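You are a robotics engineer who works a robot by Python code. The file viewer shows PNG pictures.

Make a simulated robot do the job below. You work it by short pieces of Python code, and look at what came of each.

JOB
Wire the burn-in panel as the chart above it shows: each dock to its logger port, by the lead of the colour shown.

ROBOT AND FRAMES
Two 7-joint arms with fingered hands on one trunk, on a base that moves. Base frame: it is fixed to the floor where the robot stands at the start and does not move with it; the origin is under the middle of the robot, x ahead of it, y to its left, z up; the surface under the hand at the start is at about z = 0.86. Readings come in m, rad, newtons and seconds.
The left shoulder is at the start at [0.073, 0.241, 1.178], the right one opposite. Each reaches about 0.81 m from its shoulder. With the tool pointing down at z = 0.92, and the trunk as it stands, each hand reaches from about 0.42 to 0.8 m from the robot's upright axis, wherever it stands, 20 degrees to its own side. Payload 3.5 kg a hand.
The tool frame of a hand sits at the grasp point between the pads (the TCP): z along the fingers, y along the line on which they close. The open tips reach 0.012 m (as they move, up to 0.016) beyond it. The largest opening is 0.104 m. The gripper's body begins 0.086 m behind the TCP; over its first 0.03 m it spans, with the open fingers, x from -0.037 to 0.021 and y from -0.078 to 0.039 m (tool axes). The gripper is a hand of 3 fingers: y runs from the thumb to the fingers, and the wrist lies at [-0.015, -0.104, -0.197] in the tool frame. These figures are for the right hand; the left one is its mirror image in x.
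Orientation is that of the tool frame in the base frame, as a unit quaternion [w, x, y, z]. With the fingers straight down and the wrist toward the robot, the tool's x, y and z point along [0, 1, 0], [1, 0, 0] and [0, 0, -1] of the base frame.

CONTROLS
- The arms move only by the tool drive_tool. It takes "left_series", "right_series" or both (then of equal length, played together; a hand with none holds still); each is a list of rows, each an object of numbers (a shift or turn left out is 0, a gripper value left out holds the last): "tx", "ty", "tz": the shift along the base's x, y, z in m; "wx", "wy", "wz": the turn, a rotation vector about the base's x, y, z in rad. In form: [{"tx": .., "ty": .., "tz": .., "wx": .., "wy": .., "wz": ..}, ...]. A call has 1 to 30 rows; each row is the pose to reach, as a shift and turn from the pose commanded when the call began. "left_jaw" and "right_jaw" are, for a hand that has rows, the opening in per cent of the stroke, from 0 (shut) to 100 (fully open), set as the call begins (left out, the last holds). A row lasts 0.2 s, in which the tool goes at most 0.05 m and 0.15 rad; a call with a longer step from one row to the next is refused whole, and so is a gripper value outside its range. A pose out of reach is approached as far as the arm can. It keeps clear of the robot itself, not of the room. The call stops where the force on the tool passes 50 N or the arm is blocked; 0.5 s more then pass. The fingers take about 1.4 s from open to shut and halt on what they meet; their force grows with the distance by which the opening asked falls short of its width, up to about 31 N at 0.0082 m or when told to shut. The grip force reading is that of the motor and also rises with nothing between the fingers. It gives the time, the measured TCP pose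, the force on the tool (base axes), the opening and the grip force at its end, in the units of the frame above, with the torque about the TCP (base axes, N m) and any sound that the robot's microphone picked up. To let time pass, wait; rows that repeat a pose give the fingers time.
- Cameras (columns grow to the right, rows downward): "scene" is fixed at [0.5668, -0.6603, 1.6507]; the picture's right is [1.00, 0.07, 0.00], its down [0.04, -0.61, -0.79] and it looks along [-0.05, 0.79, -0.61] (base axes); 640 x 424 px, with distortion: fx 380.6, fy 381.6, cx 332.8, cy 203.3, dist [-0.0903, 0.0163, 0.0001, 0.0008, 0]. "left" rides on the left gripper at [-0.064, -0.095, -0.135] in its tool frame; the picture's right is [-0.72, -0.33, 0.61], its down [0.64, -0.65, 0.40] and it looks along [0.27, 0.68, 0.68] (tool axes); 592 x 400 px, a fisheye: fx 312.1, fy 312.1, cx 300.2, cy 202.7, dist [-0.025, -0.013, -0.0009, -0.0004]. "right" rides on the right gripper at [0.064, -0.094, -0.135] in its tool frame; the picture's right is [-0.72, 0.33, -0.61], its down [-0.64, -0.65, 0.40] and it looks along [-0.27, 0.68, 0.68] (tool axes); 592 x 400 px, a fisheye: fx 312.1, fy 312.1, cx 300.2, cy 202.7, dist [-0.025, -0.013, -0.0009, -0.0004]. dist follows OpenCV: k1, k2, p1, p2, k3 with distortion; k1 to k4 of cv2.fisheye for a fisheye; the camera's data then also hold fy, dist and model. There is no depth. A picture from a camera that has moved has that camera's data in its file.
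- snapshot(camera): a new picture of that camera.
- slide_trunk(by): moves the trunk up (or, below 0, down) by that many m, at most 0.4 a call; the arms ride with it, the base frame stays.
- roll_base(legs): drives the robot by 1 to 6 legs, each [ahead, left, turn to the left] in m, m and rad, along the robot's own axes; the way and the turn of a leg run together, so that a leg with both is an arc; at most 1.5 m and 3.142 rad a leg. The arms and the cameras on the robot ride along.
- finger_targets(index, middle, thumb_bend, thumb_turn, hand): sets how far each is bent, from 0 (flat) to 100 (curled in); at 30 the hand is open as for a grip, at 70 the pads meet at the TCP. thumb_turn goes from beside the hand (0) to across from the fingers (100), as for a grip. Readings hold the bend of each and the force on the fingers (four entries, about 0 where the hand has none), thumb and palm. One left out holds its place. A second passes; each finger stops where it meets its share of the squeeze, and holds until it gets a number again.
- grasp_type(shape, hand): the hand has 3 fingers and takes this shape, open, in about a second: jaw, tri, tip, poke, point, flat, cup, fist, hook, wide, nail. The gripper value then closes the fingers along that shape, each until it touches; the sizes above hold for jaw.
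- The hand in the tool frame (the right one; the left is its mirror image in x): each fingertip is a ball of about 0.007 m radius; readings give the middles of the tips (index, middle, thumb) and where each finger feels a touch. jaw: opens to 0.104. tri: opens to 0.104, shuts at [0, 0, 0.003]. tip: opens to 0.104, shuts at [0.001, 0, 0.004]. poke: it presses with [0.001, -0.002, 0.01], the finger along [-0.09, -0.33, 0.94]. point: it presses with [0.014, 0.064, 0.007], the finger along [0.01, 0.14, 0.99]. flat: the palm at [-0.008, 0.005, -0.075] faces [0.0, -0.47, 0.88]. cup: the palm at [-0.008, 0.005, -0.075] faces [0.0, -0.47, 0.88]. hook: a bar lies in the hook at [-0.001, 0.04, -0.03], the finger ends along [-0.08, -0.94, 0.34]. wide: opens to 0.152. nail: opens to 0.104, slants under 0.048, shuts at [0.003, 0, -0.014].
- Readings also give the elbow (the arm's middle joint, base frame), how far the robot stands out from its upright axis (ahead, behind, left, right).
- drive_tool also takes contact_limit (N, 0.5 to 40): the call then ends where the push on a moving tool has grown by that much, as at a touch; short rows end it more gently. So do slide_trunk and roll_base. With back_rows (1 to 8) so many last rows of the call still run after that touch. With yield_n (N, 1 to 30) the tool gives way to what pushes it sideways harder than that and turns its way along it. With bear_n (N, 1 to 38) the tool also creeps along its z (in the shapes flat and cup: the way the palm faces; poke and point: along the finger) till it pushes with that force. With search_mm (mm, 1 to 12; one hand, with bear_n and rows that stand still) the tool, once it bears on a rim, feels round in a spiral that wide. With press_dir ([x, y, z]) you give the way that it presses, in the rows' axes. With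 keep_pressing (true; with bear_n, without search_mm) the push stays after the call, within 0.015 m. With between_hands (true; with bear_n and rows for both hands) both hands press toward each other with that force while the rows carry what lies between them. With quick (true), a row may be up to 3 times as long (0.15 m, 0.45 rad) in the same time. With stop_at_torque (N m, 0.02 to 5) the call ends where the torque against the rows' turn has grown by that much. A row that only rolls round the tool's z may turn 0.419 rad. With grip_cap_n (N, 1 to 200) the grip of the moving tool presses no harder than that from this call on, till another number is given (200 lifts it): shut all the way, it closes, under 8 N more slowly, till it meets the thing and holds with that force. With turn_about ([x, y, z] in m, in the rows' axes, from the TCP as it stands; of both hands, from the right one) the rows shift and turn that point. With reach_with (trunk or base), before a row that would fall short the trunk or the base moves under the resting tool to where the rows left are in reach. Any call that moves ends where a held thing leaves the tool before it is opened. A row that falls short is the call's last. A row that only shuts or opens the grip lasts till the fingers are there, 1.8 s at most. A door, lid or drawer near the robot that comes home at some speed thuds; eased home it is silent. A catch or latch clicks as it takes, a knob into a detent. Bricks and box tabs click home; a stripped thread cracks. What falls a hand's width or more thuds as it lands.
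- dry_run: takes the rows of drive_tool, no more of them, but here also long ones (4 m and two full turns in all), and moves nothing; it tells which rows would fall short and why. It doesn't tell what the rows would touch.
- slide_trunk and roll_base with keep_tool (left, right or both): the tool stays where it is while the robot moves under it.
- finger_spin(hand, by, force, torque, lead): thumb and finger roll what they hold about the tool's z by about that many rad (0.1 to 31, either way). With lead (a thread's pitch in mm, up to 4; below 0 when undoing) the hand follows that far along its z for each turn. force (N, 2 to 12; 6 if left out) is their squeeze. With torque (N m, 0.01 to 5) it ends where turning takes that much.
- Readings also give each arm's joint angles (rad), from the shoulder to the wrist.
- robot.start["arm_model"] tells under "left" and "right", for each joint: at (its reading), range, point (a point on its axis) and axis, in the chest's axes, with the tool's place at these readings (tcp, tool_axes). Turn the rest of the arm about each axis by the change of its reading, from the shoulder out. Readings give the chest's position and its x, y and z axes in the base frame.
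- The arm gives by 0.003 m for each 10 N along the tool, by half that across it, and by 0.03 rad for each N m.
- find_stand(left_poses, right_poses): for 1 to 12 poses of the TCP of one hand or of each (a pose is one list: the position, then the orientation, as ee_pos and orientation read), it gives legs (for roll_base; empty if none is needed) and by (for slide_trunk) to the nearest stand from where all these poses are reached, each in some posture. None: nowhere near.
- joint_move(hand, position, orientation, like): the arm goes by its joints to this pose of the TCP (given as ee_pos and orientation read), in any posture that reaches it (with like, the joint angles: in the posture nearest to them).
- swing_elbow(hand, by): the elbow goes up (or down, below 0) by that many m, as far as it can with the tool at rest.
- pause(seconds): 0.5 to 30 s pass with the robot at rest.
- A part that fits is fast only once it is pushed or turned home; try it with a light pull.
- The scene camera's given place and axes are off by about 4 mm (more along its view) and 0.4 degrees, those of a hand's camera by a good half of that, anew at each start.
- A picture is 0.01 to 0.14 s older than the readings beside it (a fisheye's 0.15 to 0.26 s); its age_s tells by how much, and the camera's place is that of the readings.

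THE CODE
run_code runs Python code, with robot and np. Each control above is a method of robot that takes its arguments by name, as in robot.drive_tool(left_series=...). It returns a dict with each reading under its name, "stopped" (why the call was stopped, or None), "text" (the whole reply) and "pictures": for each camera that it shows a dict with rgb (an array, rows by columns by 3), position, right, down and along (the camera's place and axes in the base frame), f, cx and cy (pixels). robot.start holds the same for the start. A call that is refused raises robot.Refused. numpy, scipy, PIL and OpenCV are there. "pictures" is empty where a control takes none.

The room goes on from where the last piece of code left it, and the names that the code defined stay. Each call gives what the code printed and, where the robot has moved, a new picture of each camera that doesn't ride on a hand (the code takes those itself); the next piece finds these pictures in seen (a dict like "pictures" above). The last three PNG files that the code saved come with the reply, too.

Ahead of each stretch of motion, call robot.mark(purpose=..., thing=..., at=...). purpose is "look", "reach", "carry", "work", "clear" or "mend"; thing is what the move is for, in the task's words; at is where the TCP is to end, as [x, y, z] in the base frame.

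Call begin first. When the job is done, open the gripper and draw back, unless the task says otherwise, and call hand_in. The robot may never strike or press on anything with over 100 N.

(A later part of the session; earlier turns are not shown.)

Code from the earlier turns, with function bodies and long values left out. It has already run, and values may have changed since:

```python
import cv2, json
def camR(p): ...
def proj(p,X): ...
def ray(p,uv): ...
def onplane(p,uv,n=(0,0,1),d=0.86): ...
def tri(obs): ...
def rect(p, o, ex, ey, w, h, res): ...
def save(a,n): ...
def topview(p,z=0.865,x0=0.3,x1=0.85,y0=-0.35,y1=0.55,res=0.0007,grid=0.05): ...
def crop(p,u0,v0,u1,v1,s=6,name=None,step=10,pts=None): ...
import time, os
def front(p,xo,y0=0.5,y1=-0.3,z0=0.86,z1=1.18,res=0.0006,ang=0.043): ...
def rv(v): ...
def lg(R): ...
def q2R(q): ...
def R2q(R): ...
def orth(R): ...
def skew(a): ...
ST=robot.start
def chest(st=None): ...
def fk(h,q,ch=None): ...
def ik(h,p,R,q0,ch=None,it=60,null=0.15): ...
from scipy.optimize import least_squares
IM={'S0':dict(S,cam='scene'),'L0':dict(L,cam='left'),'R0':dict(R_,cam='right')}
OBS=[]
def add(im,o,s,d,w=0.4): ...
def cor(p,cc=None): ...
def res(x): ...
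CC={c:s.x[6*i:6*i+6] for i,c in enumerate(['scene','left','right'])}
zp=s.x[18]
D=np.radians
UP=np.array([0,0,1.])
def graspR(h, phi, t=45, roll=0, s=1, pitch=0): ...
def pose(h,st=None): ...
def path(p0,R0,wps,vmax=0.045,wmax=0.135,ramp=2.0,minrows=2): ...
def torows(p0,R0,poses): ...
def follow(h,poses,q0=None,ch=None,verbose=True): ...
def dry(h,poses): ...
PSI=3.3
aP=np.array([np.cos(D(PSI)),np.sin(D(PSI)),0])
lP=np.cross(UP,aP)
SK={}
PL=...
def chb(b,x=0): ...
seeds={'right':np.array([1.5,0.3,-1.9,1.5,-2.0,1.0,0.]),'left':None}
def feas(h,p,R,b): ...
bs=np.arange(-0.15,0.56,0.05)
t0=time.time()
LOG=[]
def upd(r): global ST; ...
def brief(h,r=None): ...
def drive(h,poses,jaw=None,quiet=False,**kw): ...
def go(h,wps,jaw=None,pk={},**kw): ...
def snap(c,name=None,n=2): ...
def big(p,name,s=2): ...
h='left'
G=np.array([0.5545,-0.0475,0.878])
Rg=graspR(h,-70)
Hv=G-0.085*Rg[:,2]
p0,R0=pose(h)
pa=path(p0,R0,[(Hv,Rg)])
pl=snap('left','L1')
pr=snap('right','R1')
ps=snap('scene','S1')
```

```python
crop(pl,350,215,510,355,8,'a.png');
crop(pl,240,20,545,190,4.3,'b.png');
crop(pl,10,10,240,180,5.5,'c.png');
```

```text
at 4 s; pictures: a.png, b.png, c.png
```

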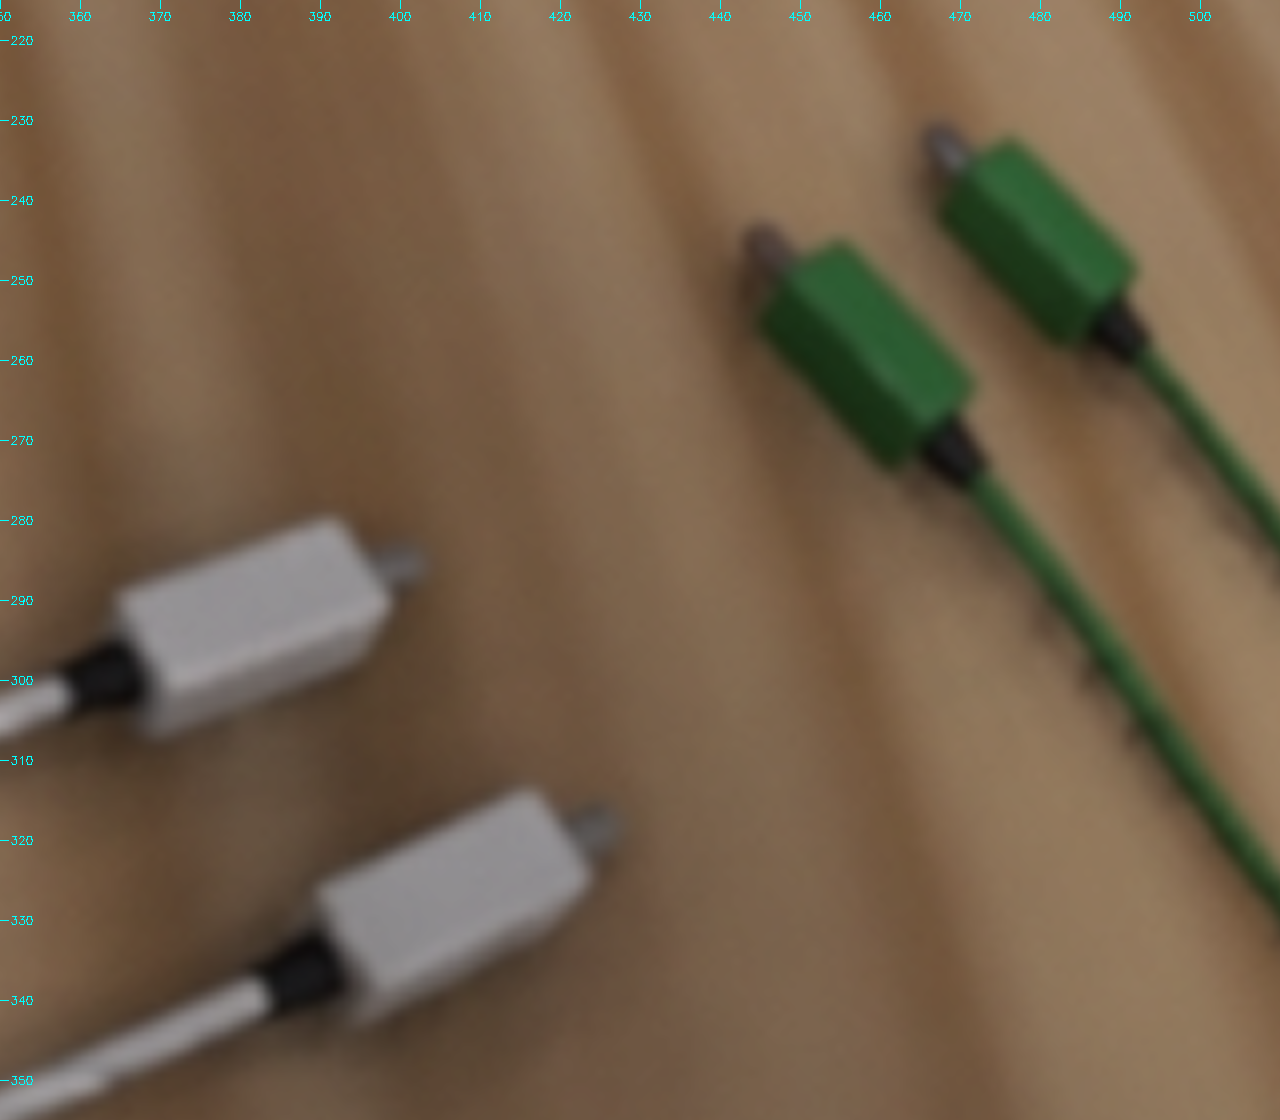

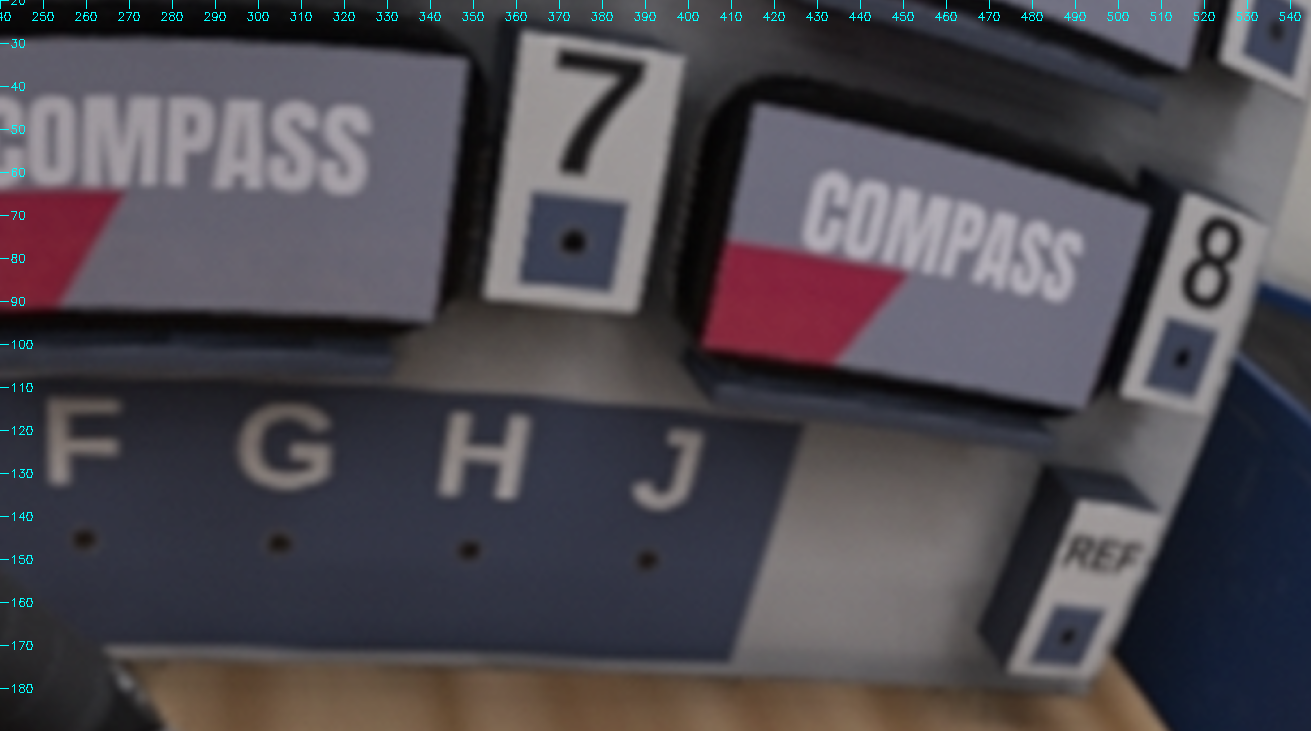

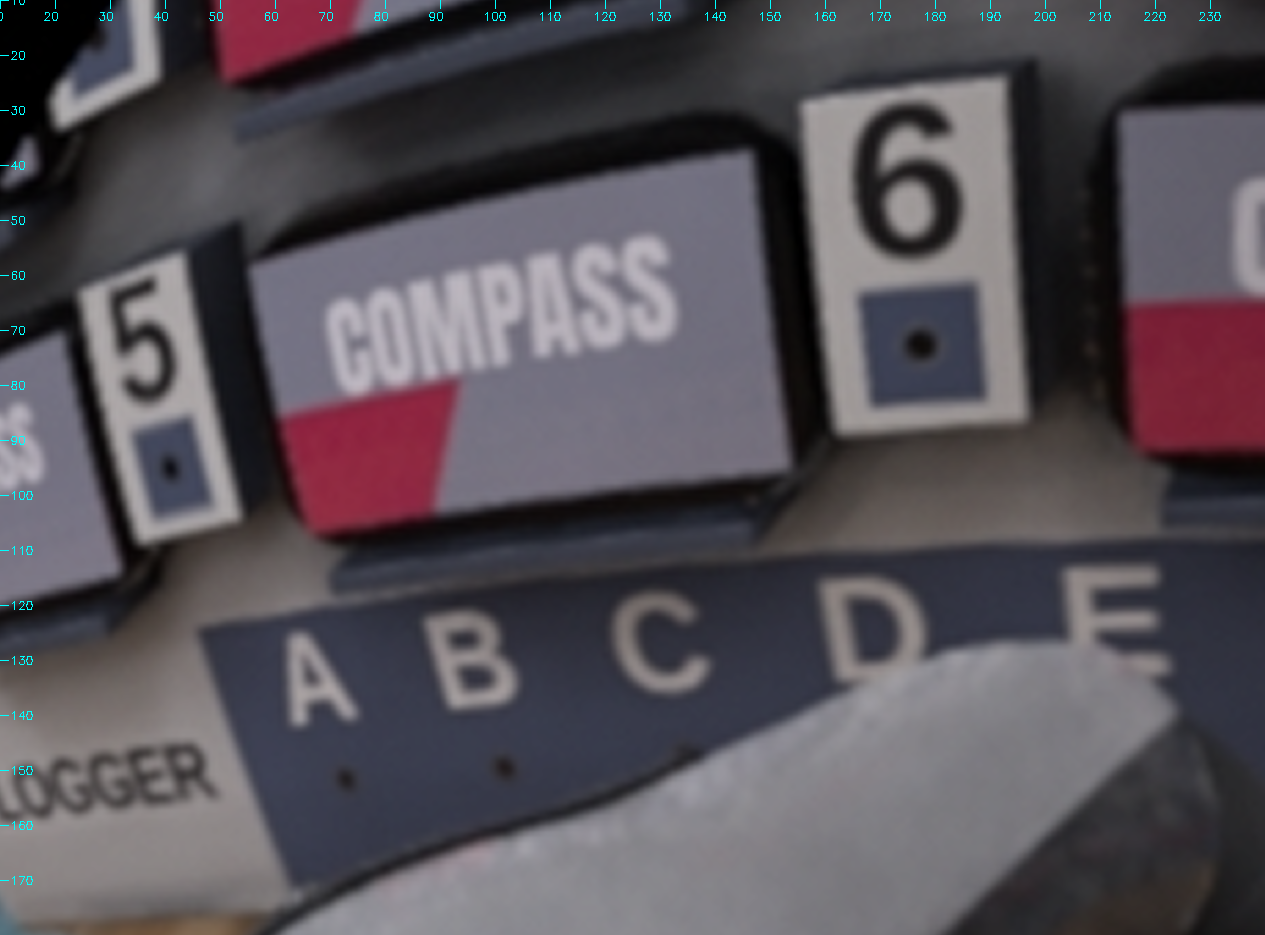

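```python
from scipy.ndimage import map_coordinates, gaussian_filter
PN=['Ox','Oy','Oz','psi','pL','l2','pD','zb','zt','zr','lr','dp','hw','ht','hb','hs','pl','pr','pt','pb']
PP=dict(Ox=0.707,Oy=0.11,Oz=0.915,psi=D(3.3),pL=0.049,l2=0.025,pD=0.176,zb=0.085,zt=0.185,zr=-0.01,lr=-0.327,dp=0.02,hw=0.018,ht=0.047,hb=-0.017,hs=0.011,pl=0.225,pr=-0.225,pt=0.04,pb=-0.035)
def pframe(P_=None):
    P_=P_ or PP; a=np.array([np.cos(P_['psi']),np.sin(P_['psi']),0]); return np.array([P_['Ox'],P_['Oy'],P_['Oz']]),np.array([a,np.cross(UP,a),UP])
def plocal(n,P_=None):
    P_=P_ or PP
    if n.startswith('P_'): return np.array([0,P_['pl'] if n[3]=='L' else P_['pr'],P_['pt'] if n[2]=='T' else P_['pb']])
    b,_,c=n.partition('.')
    if b in list('ABCDEFGHJ'): return np.array([0,(4-'ABCDEFGHJ'.index(b))*P_['pL'],0])
    if b=='REF': X=np.array([-P_['dp'],P_['lr'],P_['zr']])
    else:
        i=int(b)-1; X=np.array([-P_['dp'],P_['l2']+(1-i%4)*P_['pD'],P_['zt'] if i<4 else P_['zb']])
    if c in('TL','TR','BL','BR'): X=X+[0,P_['hw']*(1 if c[1]=='L' else -1),P_['ht'] if c[0]=='T' else P_['hb']]
    if c in('tl','tr','bl','br'): X=X+[0,P_['hs']*(1 if c[1]=='l' else -1),P_['hs']*(1 if c[0]=='t' else -1)]
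    return X
def ppt(n,P_=None):
    O,A=pframe(P_); return O+plocal(n,P_)@A
POBS=[]
def padd(im,o,s,d,w=0.4):
    for k,v in d.items(): POBS.append((im,k,np.array(o)+np.array(v)/s,w))
padd('L1',(240,20),4.3,{'7':(573,242),'8':(1182,357),'4':(1276,31),'REF':(1068,636),'F':(84,540),'G':(279,543),'H':(469,550),'J':(647,560),'7.TL':(521,30),'7.TR':(686,56),'7.BR':(637,313),'7.BL':(485,297),'8.TL':(1187,194),'8.TR':(1268,228),'8.BR':(1203,413),'8.BL':(1119,394),'P_TR':(803,425),'P_BR':(730,661)})
padd('L1',(10,10),5.5,{'6':(921,345),'5':(170,467),'A':(346,779),'B':(504,768),'6.TL':(801,101),'6.TR':(1007,75),'6.BR':(1029,420),'6.BL':(835,436),'5.TL':(78,291),'5.TR':(186,250),'5.BR':(242,519),'5.BL':(139,545),'P_TL':(199,630),'P_BL':(292,888)})
padd('L0',(330,100),5,{'1':(175,503),'2':(563,122),'5':(300,608),'6':(632,283),'1.TL':(60,482),'1.TR':(148,398),'1.BR':(232,478),'1.BL':(155,555),'B':(455,566),'C':(532,488),'D':(611,412),'P_BL':(333,722)},0.6)
padd('R0',(0,20),4,{'1':(168,240),'2':(440,492),'5':(165,393),'6':(411,630),'3':(816,796),'7':(733,881)},0.6)
OBS=[o for o in OBS if o[1][0]!='d']
add('L1',(350,215),8,dict(wh2r=(105,683),wh1r=(305,975),gr1r=(950,452),gr2r=(1118,329)))
EOBS=[]  # (im, nameA, nameB, frac, uv, normal, sigma)
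CAMS=['scene','left','right']
DP={}    # per-picture pose slack
def cor(p,cc=None,dp=None):
    c=(cc or CC)[p['cam']]+(dp if dp is not None else DP).get(p.get('name'),0)
    R0=camR(p); R=rv(c[3:]).T@R0
    q=dict(p); q['position']=p['position']+R0.T@c[:3]; q['right'],q['down'],q['along']=R; return q
for k in IM: IM[k]['name']=k
FREE={}
def BA(slack=(0.0003,0.0008),extra=None):
    global CC,PP,DP,FREE,zp,BAcov
    names=sorted({o[1] for o in OBS})
    used=sorted({o[0] for o in OBS+POBS+EOBS}); hand=[k for k in used if IM[k]['cam']!='scene']
    X0=np.array([FREE[n] if n in FREE else tri([(IM[o[0]],o[2]) for o in OBS if o[1]==n])[0] for n in names])
    pn=sorted({o[1] for o in POBS}|{o[1] for o in EOBS}|{o[2] for o in EOBS})
    g={}
    for k in used:
        a=[o for o in OBS if o[0]==k];b=[o for o in POBS if o[0]==k];e=[o for o in EOBS if o[0]==k]
        g[k]=([names.index(o[1]) for o in a],np.array([o[2] for o in a]),np.array([o[3] for o in a]),[pn.index(o[1]) for o in b],np.array([o[2] for o in b]),np.array([o[3] for o in b]),
              [pn.index(o[1]) for o in e],[pn.index(o[2]) for o in e],np.array([o[3] for o in e]),np.array([o[4] for o in e]),np.array([o[5] for o in e]),np.array([o[6] for o in e]))
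    n0=19+len(PN); n1=n0+6*len(hand)
    def unpack(x):
        return {c:x[6*i:6*i+6] for i,c in enumerate(CAMS)},dict(zip(PN,x[19:n0])),{k:x[n0+6*i:n0+6*i+6] for i,k in enumerate(hand)},x[n1:].reshape(-1,3)
    def res(x,rep=False):
        cc,P_,dp,X=unpack(x); r=[]
        O,A=pframe(P_); Q=O+np.array([plocal(n,P_) for n in pn])@A
        for k in used:
            p=cor(IM[k],cc,dp); ia,ua,wa,ib,ub,wb,e1,e2,ef,eu,en,ew=g[k]; rr=[]
            if ia: rr.append(((proj(p,X[ia])-ua)/wa[:,None]).ravel())
            if ib: rr.append(((proj(p,Q[ib])-ub)/wb[:,None]).ravel())
            if e1: rr.append(((proj(p,Q[e1]*(1-ef[:,None])+Q[e2]*ef[:,None])-eu)*en).sum(1)/ew)
            if rep: print(k,[(len(a),round(float(np.sqrt(np.mean(a**2))),2)) for a in rr],dp.get(k))
            r+=rr
        r.append(cc['scene']/np.array([.004,.004,.006,.007,.007,.007]))
        for c in ['left','right']: r.append(cc[c]/np.array([.0022,.0022,.003,.004,.004,.004]))
        for k in hand: r.append(dp[k]/np.repeat(slack,3))
        r.append((X[:,2]-x[18])/0.001)
        if extra: r.append(np.array(extra(cc,P_,dp,x[18])))
        return np.concatenate(r)
    x0=np.r_[np.concatenate([CC[c] for c in CAMS]),zp,[PP[n] for n in PN],np.concatenate([DP.get(k,np.zeros(6)) for k in hand]),X0.ravel()]
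    s=least_squares(res,x0,loss='soft_l1',x_scale=0.01,max_nfev=25)
    CC,PP,DP,X=unpack(s.x); zp=s.x[18]; FREE=dict(zip(names,X)); res(s.x,True)
    sd=np.sqrt(np.diag(np.linalg.inv(s.jac.T@s.jac)))
    for i,c in enumerate(CAMS): print(c,CC[c],'+-',sd[6*i:6*i+6])
    print('zp %.4f +- %.4f'%(zp,sd[18]),' '.join('%s=%.4f(%.1f)'%(n,PP[n],1e3*sd[19+i]) for i,n in enumerate(PN)))
t0=time.time(); BA(); print(time.time()-t0)
```

```text
L0 [(38, 0.56), (24, 0.8)] [ 0.     -0.      0.      0.0001  0.0001 -0.0012]
L1 [(8, 0.55), (64, 0.66)] [-0.0001 -0.     -0.     -0.0002 -0.0002  0.0074]
R0 [(38, 0.6), (12, 0.57)] [ 0.      0.     -0.     -0.     -0.0001 -0.    ]
S0 [(44, 0.63)] None
Traceback (most recent call last):
  File "code14", line 74, in <module>
    t0=time.time(); BA(); print(time.time()-t0)
                    ~~^^
  File "code14", line 71, in BA
    sd=np.sqrt(np.diag(np.linalg.inv(s.jac.T@s.jac)))
                       ~~~~~~~~~~~~~^^^^^^^^^^^^^^^
numpy.linalg.LinAlgError: Singular matrix
at 4 s; pictures: none, as the robot has not moved
```

```python
import inspect
def gray(p,sig=0.6):
    return gaussian_filter(p['rgb'].astype(float).mean(2),sig)
def edge_search(g,uv,n,rng=2.5,sign=0):
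    ts=np.arange(-rng-1,rng+1.01,0.1); tg=np.array([-n[1],n[0]])
    prof=np.mean([map_coordinates(g,((uv+k*tg)[None]+ts[:,None]*n).T[::-1],order=3,mode='nearest',prefilter=False) for k in(-0.7,0,0.7)],0)
    d=np.gradient(prof,ts); d=d*sign if sign else np.abs(d)
    m=np.abs(ts)<=rng; i=np.argmax(np.where(m,d,-1e9))
    if abs(ts[i])>rng-0.15: return None
    w=np.clip(d-0.6*d[i],0,None)*(np.abs(ts-ts[i])<1.5)
    if w.sum()<=0: return None
    return (w*ts).sum()/w.sum(),d[i]
def panel_edges(k,docks,plate=(),rng=2.0,mask=None,sig=0.35):
    global EOBS
    EOBS=[o for o in EOBS if o[0]!=k]
    p=cor(IM[k]); g=gray(p); new=[]
    E=[]
    for d in docks:
        if d!='REF': E+=[(d+'.'+a,d+'.'+b,-1,d) for a,b in[('TL','TR'),('TR','BR'),('BR','BL'),('BL','TL')]]
        E+=[(d+'.'+a,d+'.'+b,1,d) for a,b in[('tl','tr'),('tr','br'),('br','bl'),('bl','tl')]]
    for a,b,sg,d in E:
        A,B=ppt(a),ppt(b); C=proj(p,ppt(d))
        for f in ([0.3,0.7] if sg>0 else [0.2,0.5,0.8]):
            uv=proj(p,A*(1-f)+B*f); t=proj(p,A*(1-f-.01)+B*(f+.01))-uv
            if not(4<uv[0]<g.shape[1]-5 and 4<uv[1]<g.shape[0]-5): continue
            if mask is not None and mask[int(uv[1]),int(uv[0])]: continue
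            n=np.array([t[1],-t[0]])/np.linalg.norm(t)
            if n@(uv-C)<0: n=-n
            e=edge_search(g,uv,n,rng,sg)
            if e and e[1]>6: new.append((k,a,b,f,uv+n*e[0],n,sig))
    EOBS+=new; return new
def BA(slack=(0.0003,0.0008),extra=None,verbose=True):
    global CC,PP,DP,FREE,zp
    names=sorted({o[1] for o in OBS})
    used=sorted({o[0] for o in OBS+POBS+EOBS}); hand=[k for k in used if IM[k]['cam']!='scene']
    X0=np.array([FREE[n] if n in FREE else tri([(IM[o[0]],o[2]) for o in OBS if o[1]==n])[0] for n in names])
    pn=sorted({o[1] for o in POBS}|{o[1] for o in EOBS}|{o[2] for o in EOBS})
    g={}
    for k in used:
        a=[o for o in OBS if o[0]==k];b=[o for o in POBS if o[0]==k];e=[o for o in EOBS if o[0]==k]
        g[k]=([names.index(o[1]) for o in a],np.array([o[2] for o in a]),np.array([o[3] for o in a]),[pn.index(o[1]) for o in b],np.array([o[2] for o in b]),np.array([o[3] for o in b]),
              [pn.index(o[1]) for o in e],[pn.index(o[2]) for o in e],np.array([o[3] for o in e]),np.array([o[4] for o in e]),np.array([o[5] for o in e]),np.array([o[6] for o in e]))
    n0=19+len(PN); n1=n0+6*len(hand)
    def unpack(x):
        return {c:x[6*i:6*i+6] for i,c in enumerate(CAMS)},dict(zip(PN,x[19:n0])),{k:x[n0+6*i:n0+6*i+6] for i,k in enumerate(hand)},x[n1:].reshape(-1,3)
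    rob=lambda a: a/(1+(a/2)**2)**0.35
    P00=np.array([PP[n] for n in PN])
    def res(x,rep=False):
        cc,P_,dp,X=unpack(x); r=[]
        O,A=pframe(P_); Q=O+np.array([plocal(n,P_) for n in pn])@A
        for k in used:
            p=cor(IM[k],cc,dp); ia,ua,wa,ib,ub,wb,e1,e2,ef,eu,en,ew=g[k]; rr=[]
            if ia: rr.append(((proj(p,X[ia])-ua)/wa[:,None]).ravel())
            if ib: rr.append(((proj(p,Q[ib])-ub)/wb[:,None]).ravel())
            if e1: rr.append(((proj(p,Q[e1]*(1-ef[:,None])+Q[e2]*ef[:,None])-eu)*en).sum(1)/ew)
            if rep: print(k,[(len(a),round(float(np.sqrt(np.mean(a**2))),2)) for a in rr],dp.get(k))
            r+=[rob(a) for a in rr]
        r.append(cc['scene']/np.array([.004,.004,.006,.007,.007,.007]))
        for c in ['left','right']: r.append(cc[c]/np.array([.0022,.0022,.003,.004,.004,.004]))
        for k in hand: r.append(dp[k]/np.repeat(slack,3))
        r.append((X[:,2]-x[18])/0.001); r.append((x[19:n0]-P00)/0.1)
        if extra: r.append(np.array(extra(cc,P_,dp,x[18])))
        return np.concatenate(r)
    x0=np.r_[np.concatenate([CC[c] for c in CAMS]),zp,P00,np.concatenate([DP.get(k,np.zeros(6)) for k in hand]),X0.ravel()]
    s=least_squares(res,x0,x_scale=0.01,max_nfev=20)
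    CC,PP,DP,X=unpack(s.x); zp=s.x[18]; FREE=dict(zip(names,X))
    if not verbose: return
    res(s.x,True)
    sd=np.sqrt(np.diag(np.linalg.inv(s.jac.T@s.jac)))
    for i,c in enumerate(CAMS): print(c,CC[c],'+-',sd[6*i:6*i+6])
    print('zp %.4f +- %.4f'%(zp,sd[18]),' '.join('%s=%.4f(%.1f)'%(n,PP[n],1e3*sd[19+i]) for i,n in enumerate(PN)))
print(len(panel_edges('L1',['5','6','7','8','REF','4'])),len(panel_edges('L0',['1','2','3','5','6'])),len(panel_edges('R0',['1','2','3','6','7'])))
BA()
print(IM['L1']['st']['left_orientation'],IM['L1']['right'],IM['L1']['down'],IM['L1']['along'],IM['L1']['position'])
def camtool(p):
    pp,R=pose(p['cam'],p['st']); return R.T@(p['position']-pp),camR(p)@R
IM['L0']['st']=robot.start;IM['R0']['st']=robot.start
for k in['L0','L1']: print(camtool(IM[k]))
```

```text
55 72 64
L0 [(38, 0.85), (24, 0.95), (72, 1.86)] [ 0.0001  0.      0.0001 -0.      0.0002 -0.0026]
L1 [(8, 0.69), (64, 0.78), (55, 0.96)] [-0.0002 -0.0001 -0.0001 -0.0002 -0.0004  0.003 ]
R0 [(38, 0.6), (12, 0.74), (64, 1.51)] [ 0.0001  0.     -0.      0.0001 -0.      0.    ]
S0 [(44, 0.7)] None
scene [ 0.003   0.0056 -0.0169 -0.0045  0.0063 -0.0076] +- [0.0031 0.0031 0.0031 0.0025 0.0026 0.0032]
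left [-0.0033 -0.0014  0.0018 -0.0053 -0.0049  0.0097] +- [0.0013 0.0015 0.0019 0.0017 0.0011 0.0012]
right [ 0.0049  0.0023 -0.002   0.0026 -0.0003  0.0008] +- [0.0011 0.0013 0.0018 0.0017 0.002  0.0016]
zp 0.8594 +- 0.0024 Ox=0.7189(2.0) Oy=0.1140(1.3) Oz=0.8932(2.2) psi=0.0621(1.6) pL=0.0506(0.2) l2=0.0254(0.3) pD=0.1826(0.6) zb=0.0959(0.7) zt=0.1976(0.9) zr=-0.0002(0.9) lr=-0.3398(1.4) dp=0.0216(0.9) hw=0.0183(0.1) ht=0.0468(0.3) hb=-0.0158(0.2) hs=0.0862(0.5) pl=0.2369(1.1) pr=-0.2375(1.1) pt=0.0461(0.5) pb=-0.0323(0.6)
[0.314, 0.531, 0.756, -0.219] [ 0.0166 -0.997   0.0759] [-0.6679 -0.0675 -0.7411] [ 0.744  -0.0385 -0.6671] [0.4257 0.0228 1.078 ]
(array([-0.0644, -0.0948, -0.135 ]), array([[-0.7201, -0.3251,  0.6129],
       [ 0.6395, -0.6536,  0.4047],
       [ 0.2691,  0.6834,  0.6786]]))
(array([-0.0632, -0.0956, -0.1342]), array([[-0.7209, -0.3234,  0.6129],
       [ 0.6389, -0.6528,  0.407 ],
       [ 0.2685,  0.685 ,  0.6773]]))
at 4 s; pictures: none, as the robot has not moved
```

```python
PP['hs']=0.011
for it in range(2):
    print(len(panel_edges('L1',['5','6','7','8','REF','4'])),len(panel_edges('L0',['1','2','3','5','6'])),len(panel_edges('R0',['1','2','3','6','7'])))
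    BA(verbose=it==1)
allp=[n for n in 'ABCDEFGHJ']+[d+c for d in list('12345678')+['REF'] for c in ['','.TL','.TR','.BL','.BR']]+['P_TL','P_TR','P_BL','P_BR']
def overlay(k,name,box=(0,0,592,400),s=2.2,extra=None):
    p=cor(IM[k]); X=[ppt(n) for n in allp]+(list(extra) if extra is not None else [])
    uv=proj(p,np.array(X)); uv=uv[uv[:,0]>-100]
    crop(p,*box,s,name,step=20 if s<5 else 10,pts=uv)
overlay('L0','a.png',(280,0,592,300),4);overlay('R0','b.png',(0,20,320,320),4);overlay('S0','c.png',(380,130,540,410),4)
```

```text
103 100 99
103 100 99
L0 [(38, 0.75), (24, 0.93), (100, 1.54)] [ 0.0001  0.      0.0001  0.      0.0004 -0.0029]
L1 [(8, 0.62), (64, 0.77), (103, 0.76)] [-0.0001 -0.     -0.0001 -0.0003 -0.0006  0.0033]
R0 [(38, 0.59), (12, 0.79), (99, 1.11)] [ 0.0001  0.     -0.      0.0001 -0.      0.    ]
S0 [(44, 0.7)] None
scene [ 0.0029  0.0054 -0.0161 -0.0044  0.0057 -0.0077] +- [0.0031 0.0031 0.0031 0.0025 0.0026 0.0032]
left [-0.0036 -0.0015  0.0012 -0.0064 -0.0044  0.0098] +- [0.0013 0.0015 0.0019 0.0015 0.0011 0.0012]
right [ 0.0045  0.0022 -0.0018  0.0016 -0.0009  0.0004] +- [0.0011 0.0013 0.0018 0.0016 0.0018 0.0015]
zp 0.8600 +- 0.0023 Ox=0.7179(2.0) Oy=0.1140(1.3) Oz=0.8937(2.2) psi=0.0614(1.6) pL=0.0505(0.2) l2=0.0253(0.3) pD=0.1824(0.5) zb=0.0956(0.7) zt=0.1969(0.9) zr=-0.0002(0.7) lr=-0.3391(1.1) dp=0.0215(0.9) hw=0.0182(0.1) ht=0.0470(0.2) hb=-0.0156(0.1) hs=0.0107(0.1) pl=0.2366(1.1) pr=-0.2371(1.1) pt=0.0461(0.5) pb=-0.0322(0.6)
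at 4 s; pictures: a.png, b.png, c.png
```

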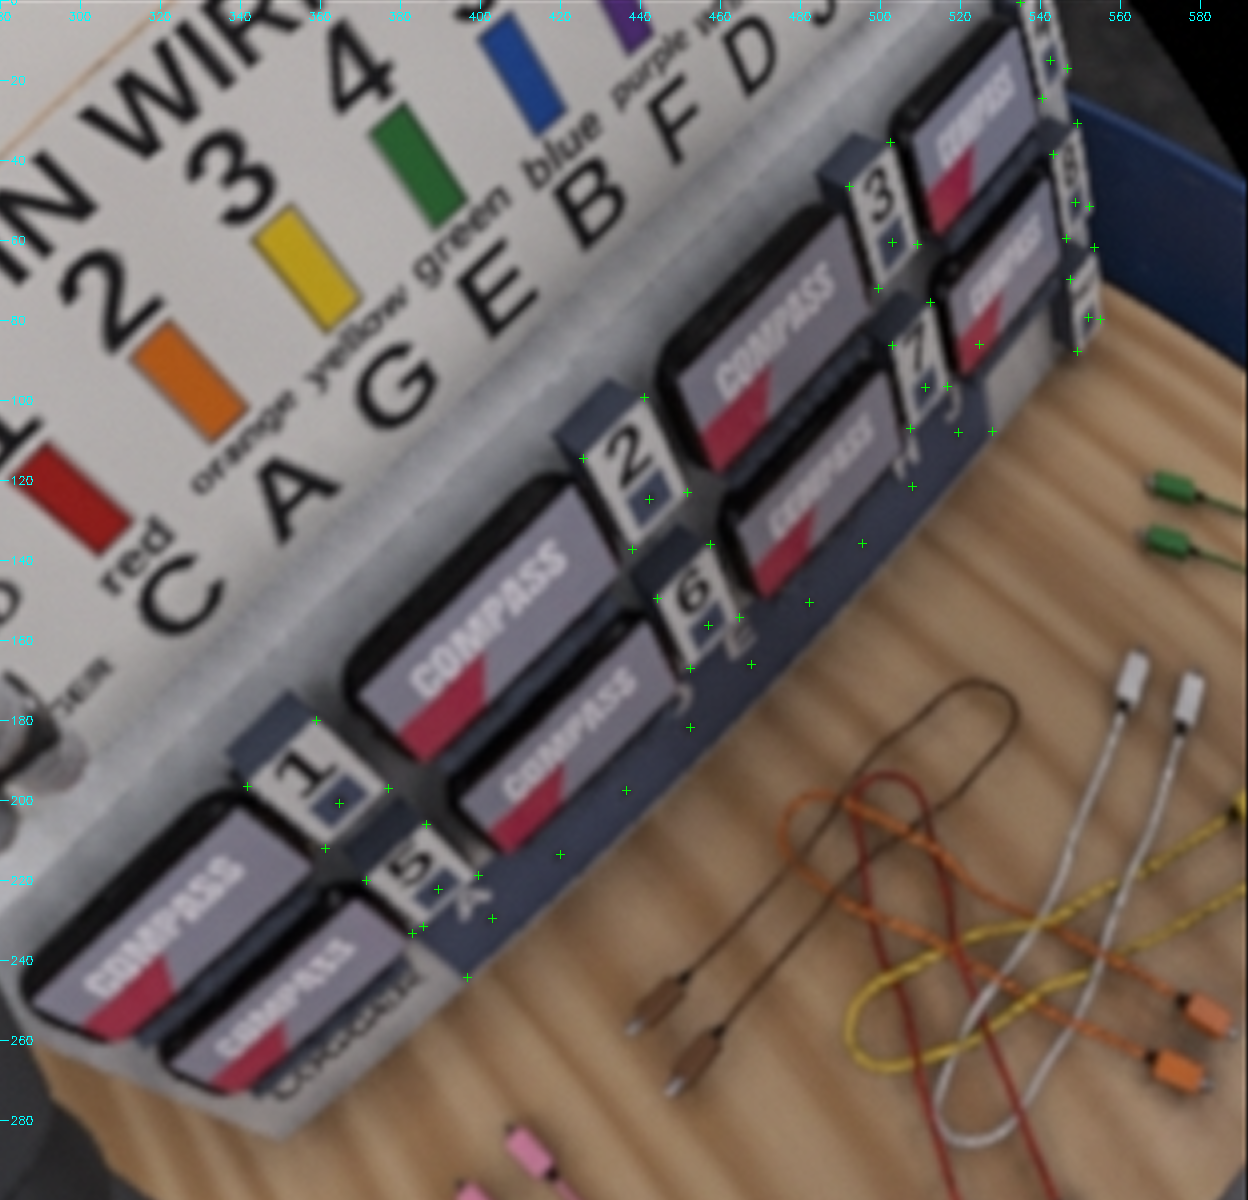

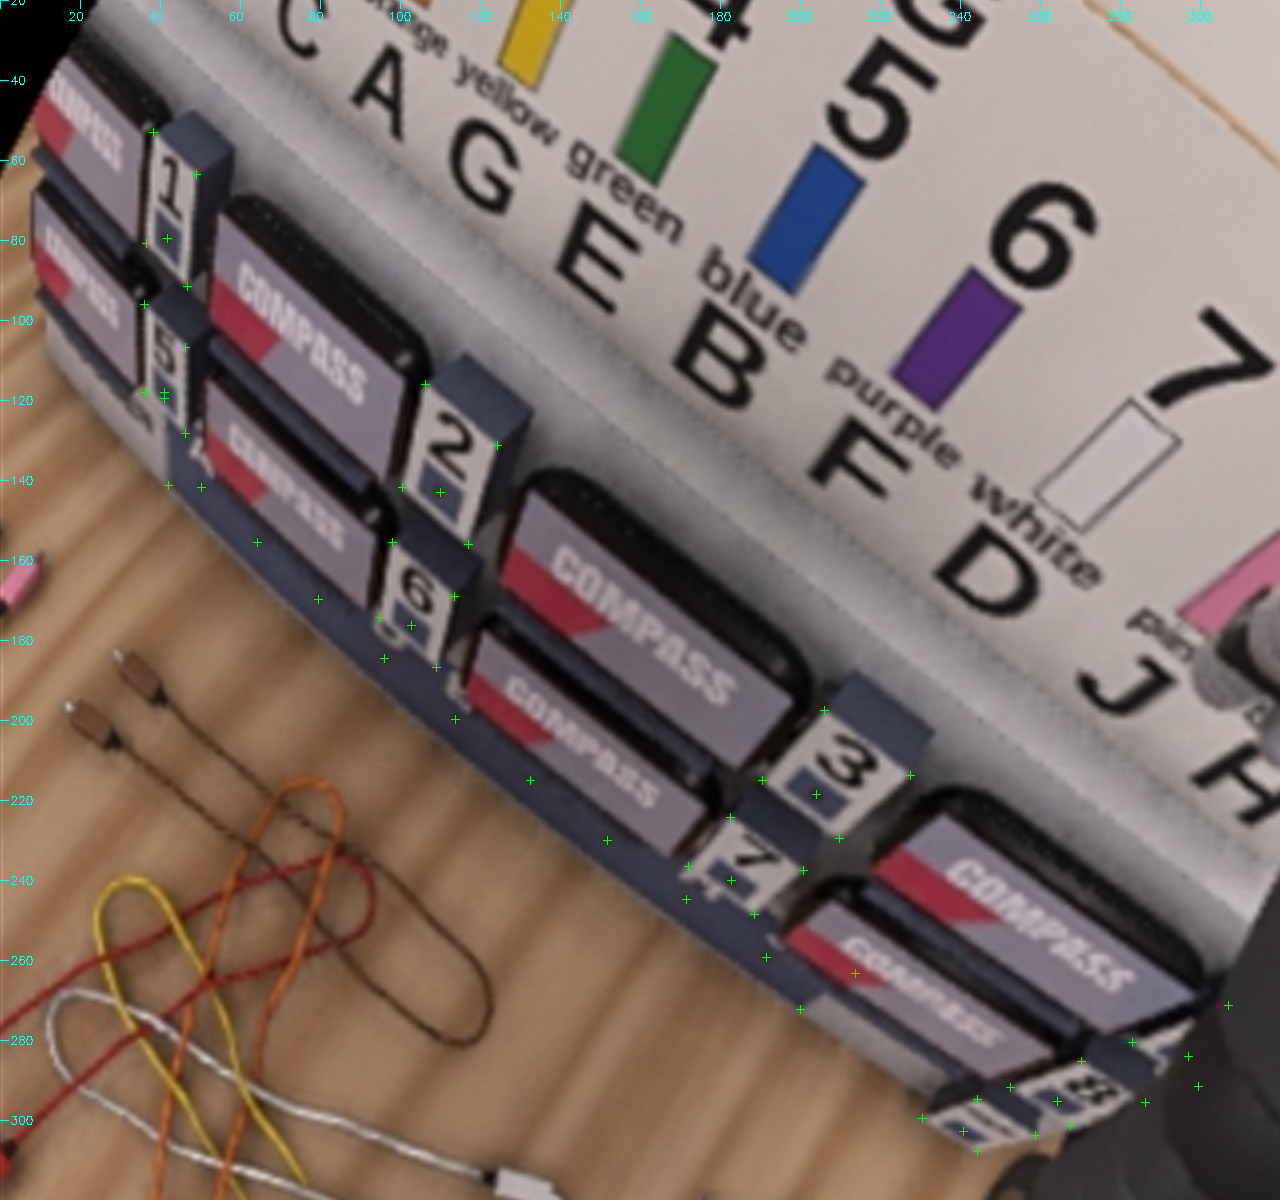

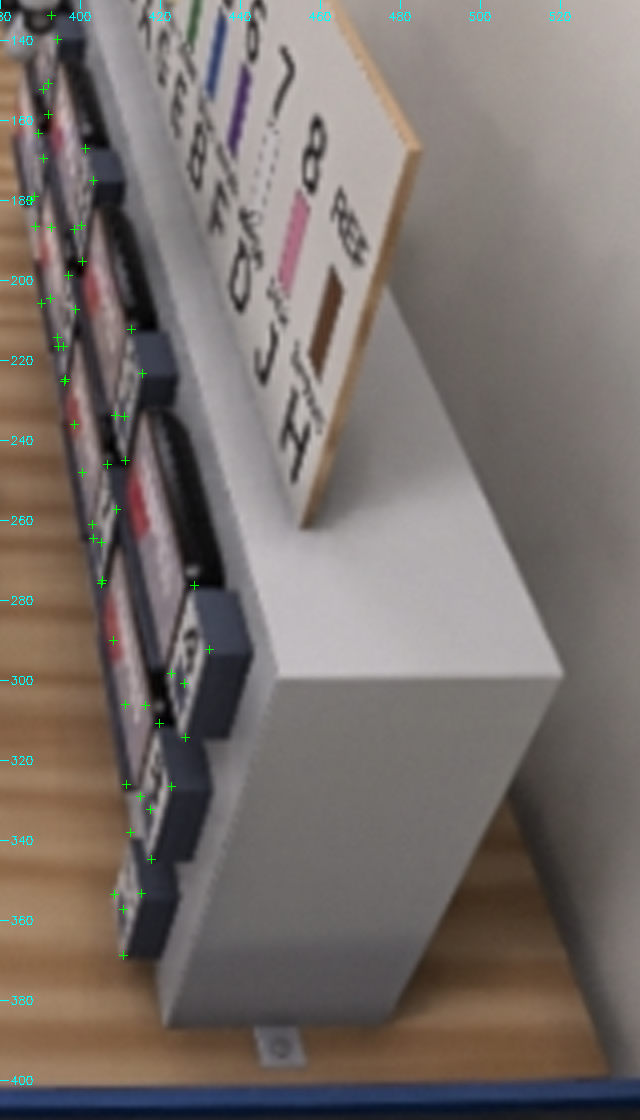

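```python
for it in range(2):
    panel_edges('L1',['5','6','7','8','REF','4']);panel_edges('L0',['1','2','5','6'],sig=0.6);panel_edges('R0',['2','3','6','7'],sig=0.6)
    BA(slack=(0.0006,0.003),verbose=it==1)
p=cor(IM['L1'])
for z in [0.866,0.872,0.878]:
    for c in [[(117,597),(335,514),(391,602),(168,692)],[(317,890),(533,787),(592,877),(371,990)]]:
        X=onplane(p,np.array([350,215])+np.array(c)/8,d=z); print(z,X.mean(0),[round(np.linalg.norm(X[i]-X[(i+1)%4]),4) for i in range(4)])
for k in['L0','L1']:
    p=cor(IM[k]); pp,R=pose('left',IM[k]['st']); T=pp+np.array(IM[k]['st']['left_fingertips'])@R.T
    crop(p,230,150,400,390,5,'a.png' if k=='L0' else 'b.png',pts=np.vstack([proj(p,T),proj(IM[k],T)]))
    print(proj(p,T),proj(IM[k],T))
p=cor(IM['R1']); crop(p,0,240,160,380,7,'c.png',pts=proj(p,T));
```

```text
L0 [(38, 0.53), (24, 0.83), (80, 0.85)] [ 0.0003  0.0003  0.0003 -0.0004  0.     -0.0032]
L1 [(8, 0.53), (64, 0.71), (103, 0.72)] [-0.0004 -0.0004 -0.0003 -0.0017 -0.0018  0.0069]
R0 [(38, 0.62), (12, 0.83), (79, 0.71)] [ 0.0003  0.0002 -0.      0.0002 -0.0003 -0.0001]
S0 [(44, 0.67)] None
scene [ 0.0027  0.0053 -0.0143 -0.0053  0.0055 -0.0077] +- [0.0031 0.0031 0.0034 0.0026 0.0028 0.0036]
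left [-0.0019 -0.0008  0.0017 -0.0037 -0.0031  0.0066] +- [0.0015 0.0017 0.002  0.0023 0.0022 0.0023]
right [ 0.0044  0.0028 -0.0005  0.0004 -0.0006 -0.0001] +- [0.0013 0.0015 0.0019 0.0028 0.0028 0.0027]
zp 0.8610 +- 0.0028 Ox=0.7169(2.2) Oy=0.1122(1.6) Oz=0.8944(2.7) psi=0.0614(2.6) pL=0.0503(0.2) l2=0.0254(0.3) pD=0.1820(0.7) zb=0.0950(0.7) zt=0.1960(1.0) zr=-0.0006(0.7) lr=-0.3382(1.4) dp=0.0210(0.9) hw=0.0182(0.1) ht=0.0467(0.2) hb=-0.0155(0.1) hs=0.0107(0.1) pl=0.2356(1.2) pr=-0.2361(1.2) pt=0.0458(0.5) pb=-0.0321(0.7)
0.866 [ 0.5596 -0.0539  0.866 ] [np.float64(0.0275), np.float64(0.0121), np.float64(0.0279), np.float64(0.0121)]
0.866 [ 0.5256 -0.0702  0.866 ] [np.float64(0.0271), np.float64(0.0117), np.float64(0.0277), np.float64(0.0118)]
0.872 [ 0.5559 -0.0517  0.872 ] [np.float64(0.0267), np.float64(0.0118), np.float64(0.0271), np.float64(0.0117)]
0.872 [ 0.5228 -0.0675  0.872 ] [np.float64(0.0264), np.float64(0.0114), np.float64(0.0269), np.float64(0.0115)]
0.878 [ 0.5521 -0.0495  0.878 ] [np.float64(0.0259), np.float64(0.0114), np.float64(0.0263), np.float64(0.0114)]
0.878 [ 0.52   -0.0648  0.878 ] [np.float64(0.0256), np.float64(0.011), np.float64(0.0262), np.float64(0.0111)]
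[[293.0897 192.4813]
 [275.5214 206.7184]
 [359.7305 355.6057]] [[289.8967 193.1462]
 [272.5107 207.2029]
 [354.4849 354.5494]]
[[308.1943 236.2258]
 [245.2334 253.409 ]
 [335.7545 295.8409]] [[302.3319 235.9139]
 [238.5586 251.2996]
 [328.3559 295.2317]]
at 4 s; pictures: a.png, b.png, c.png
```

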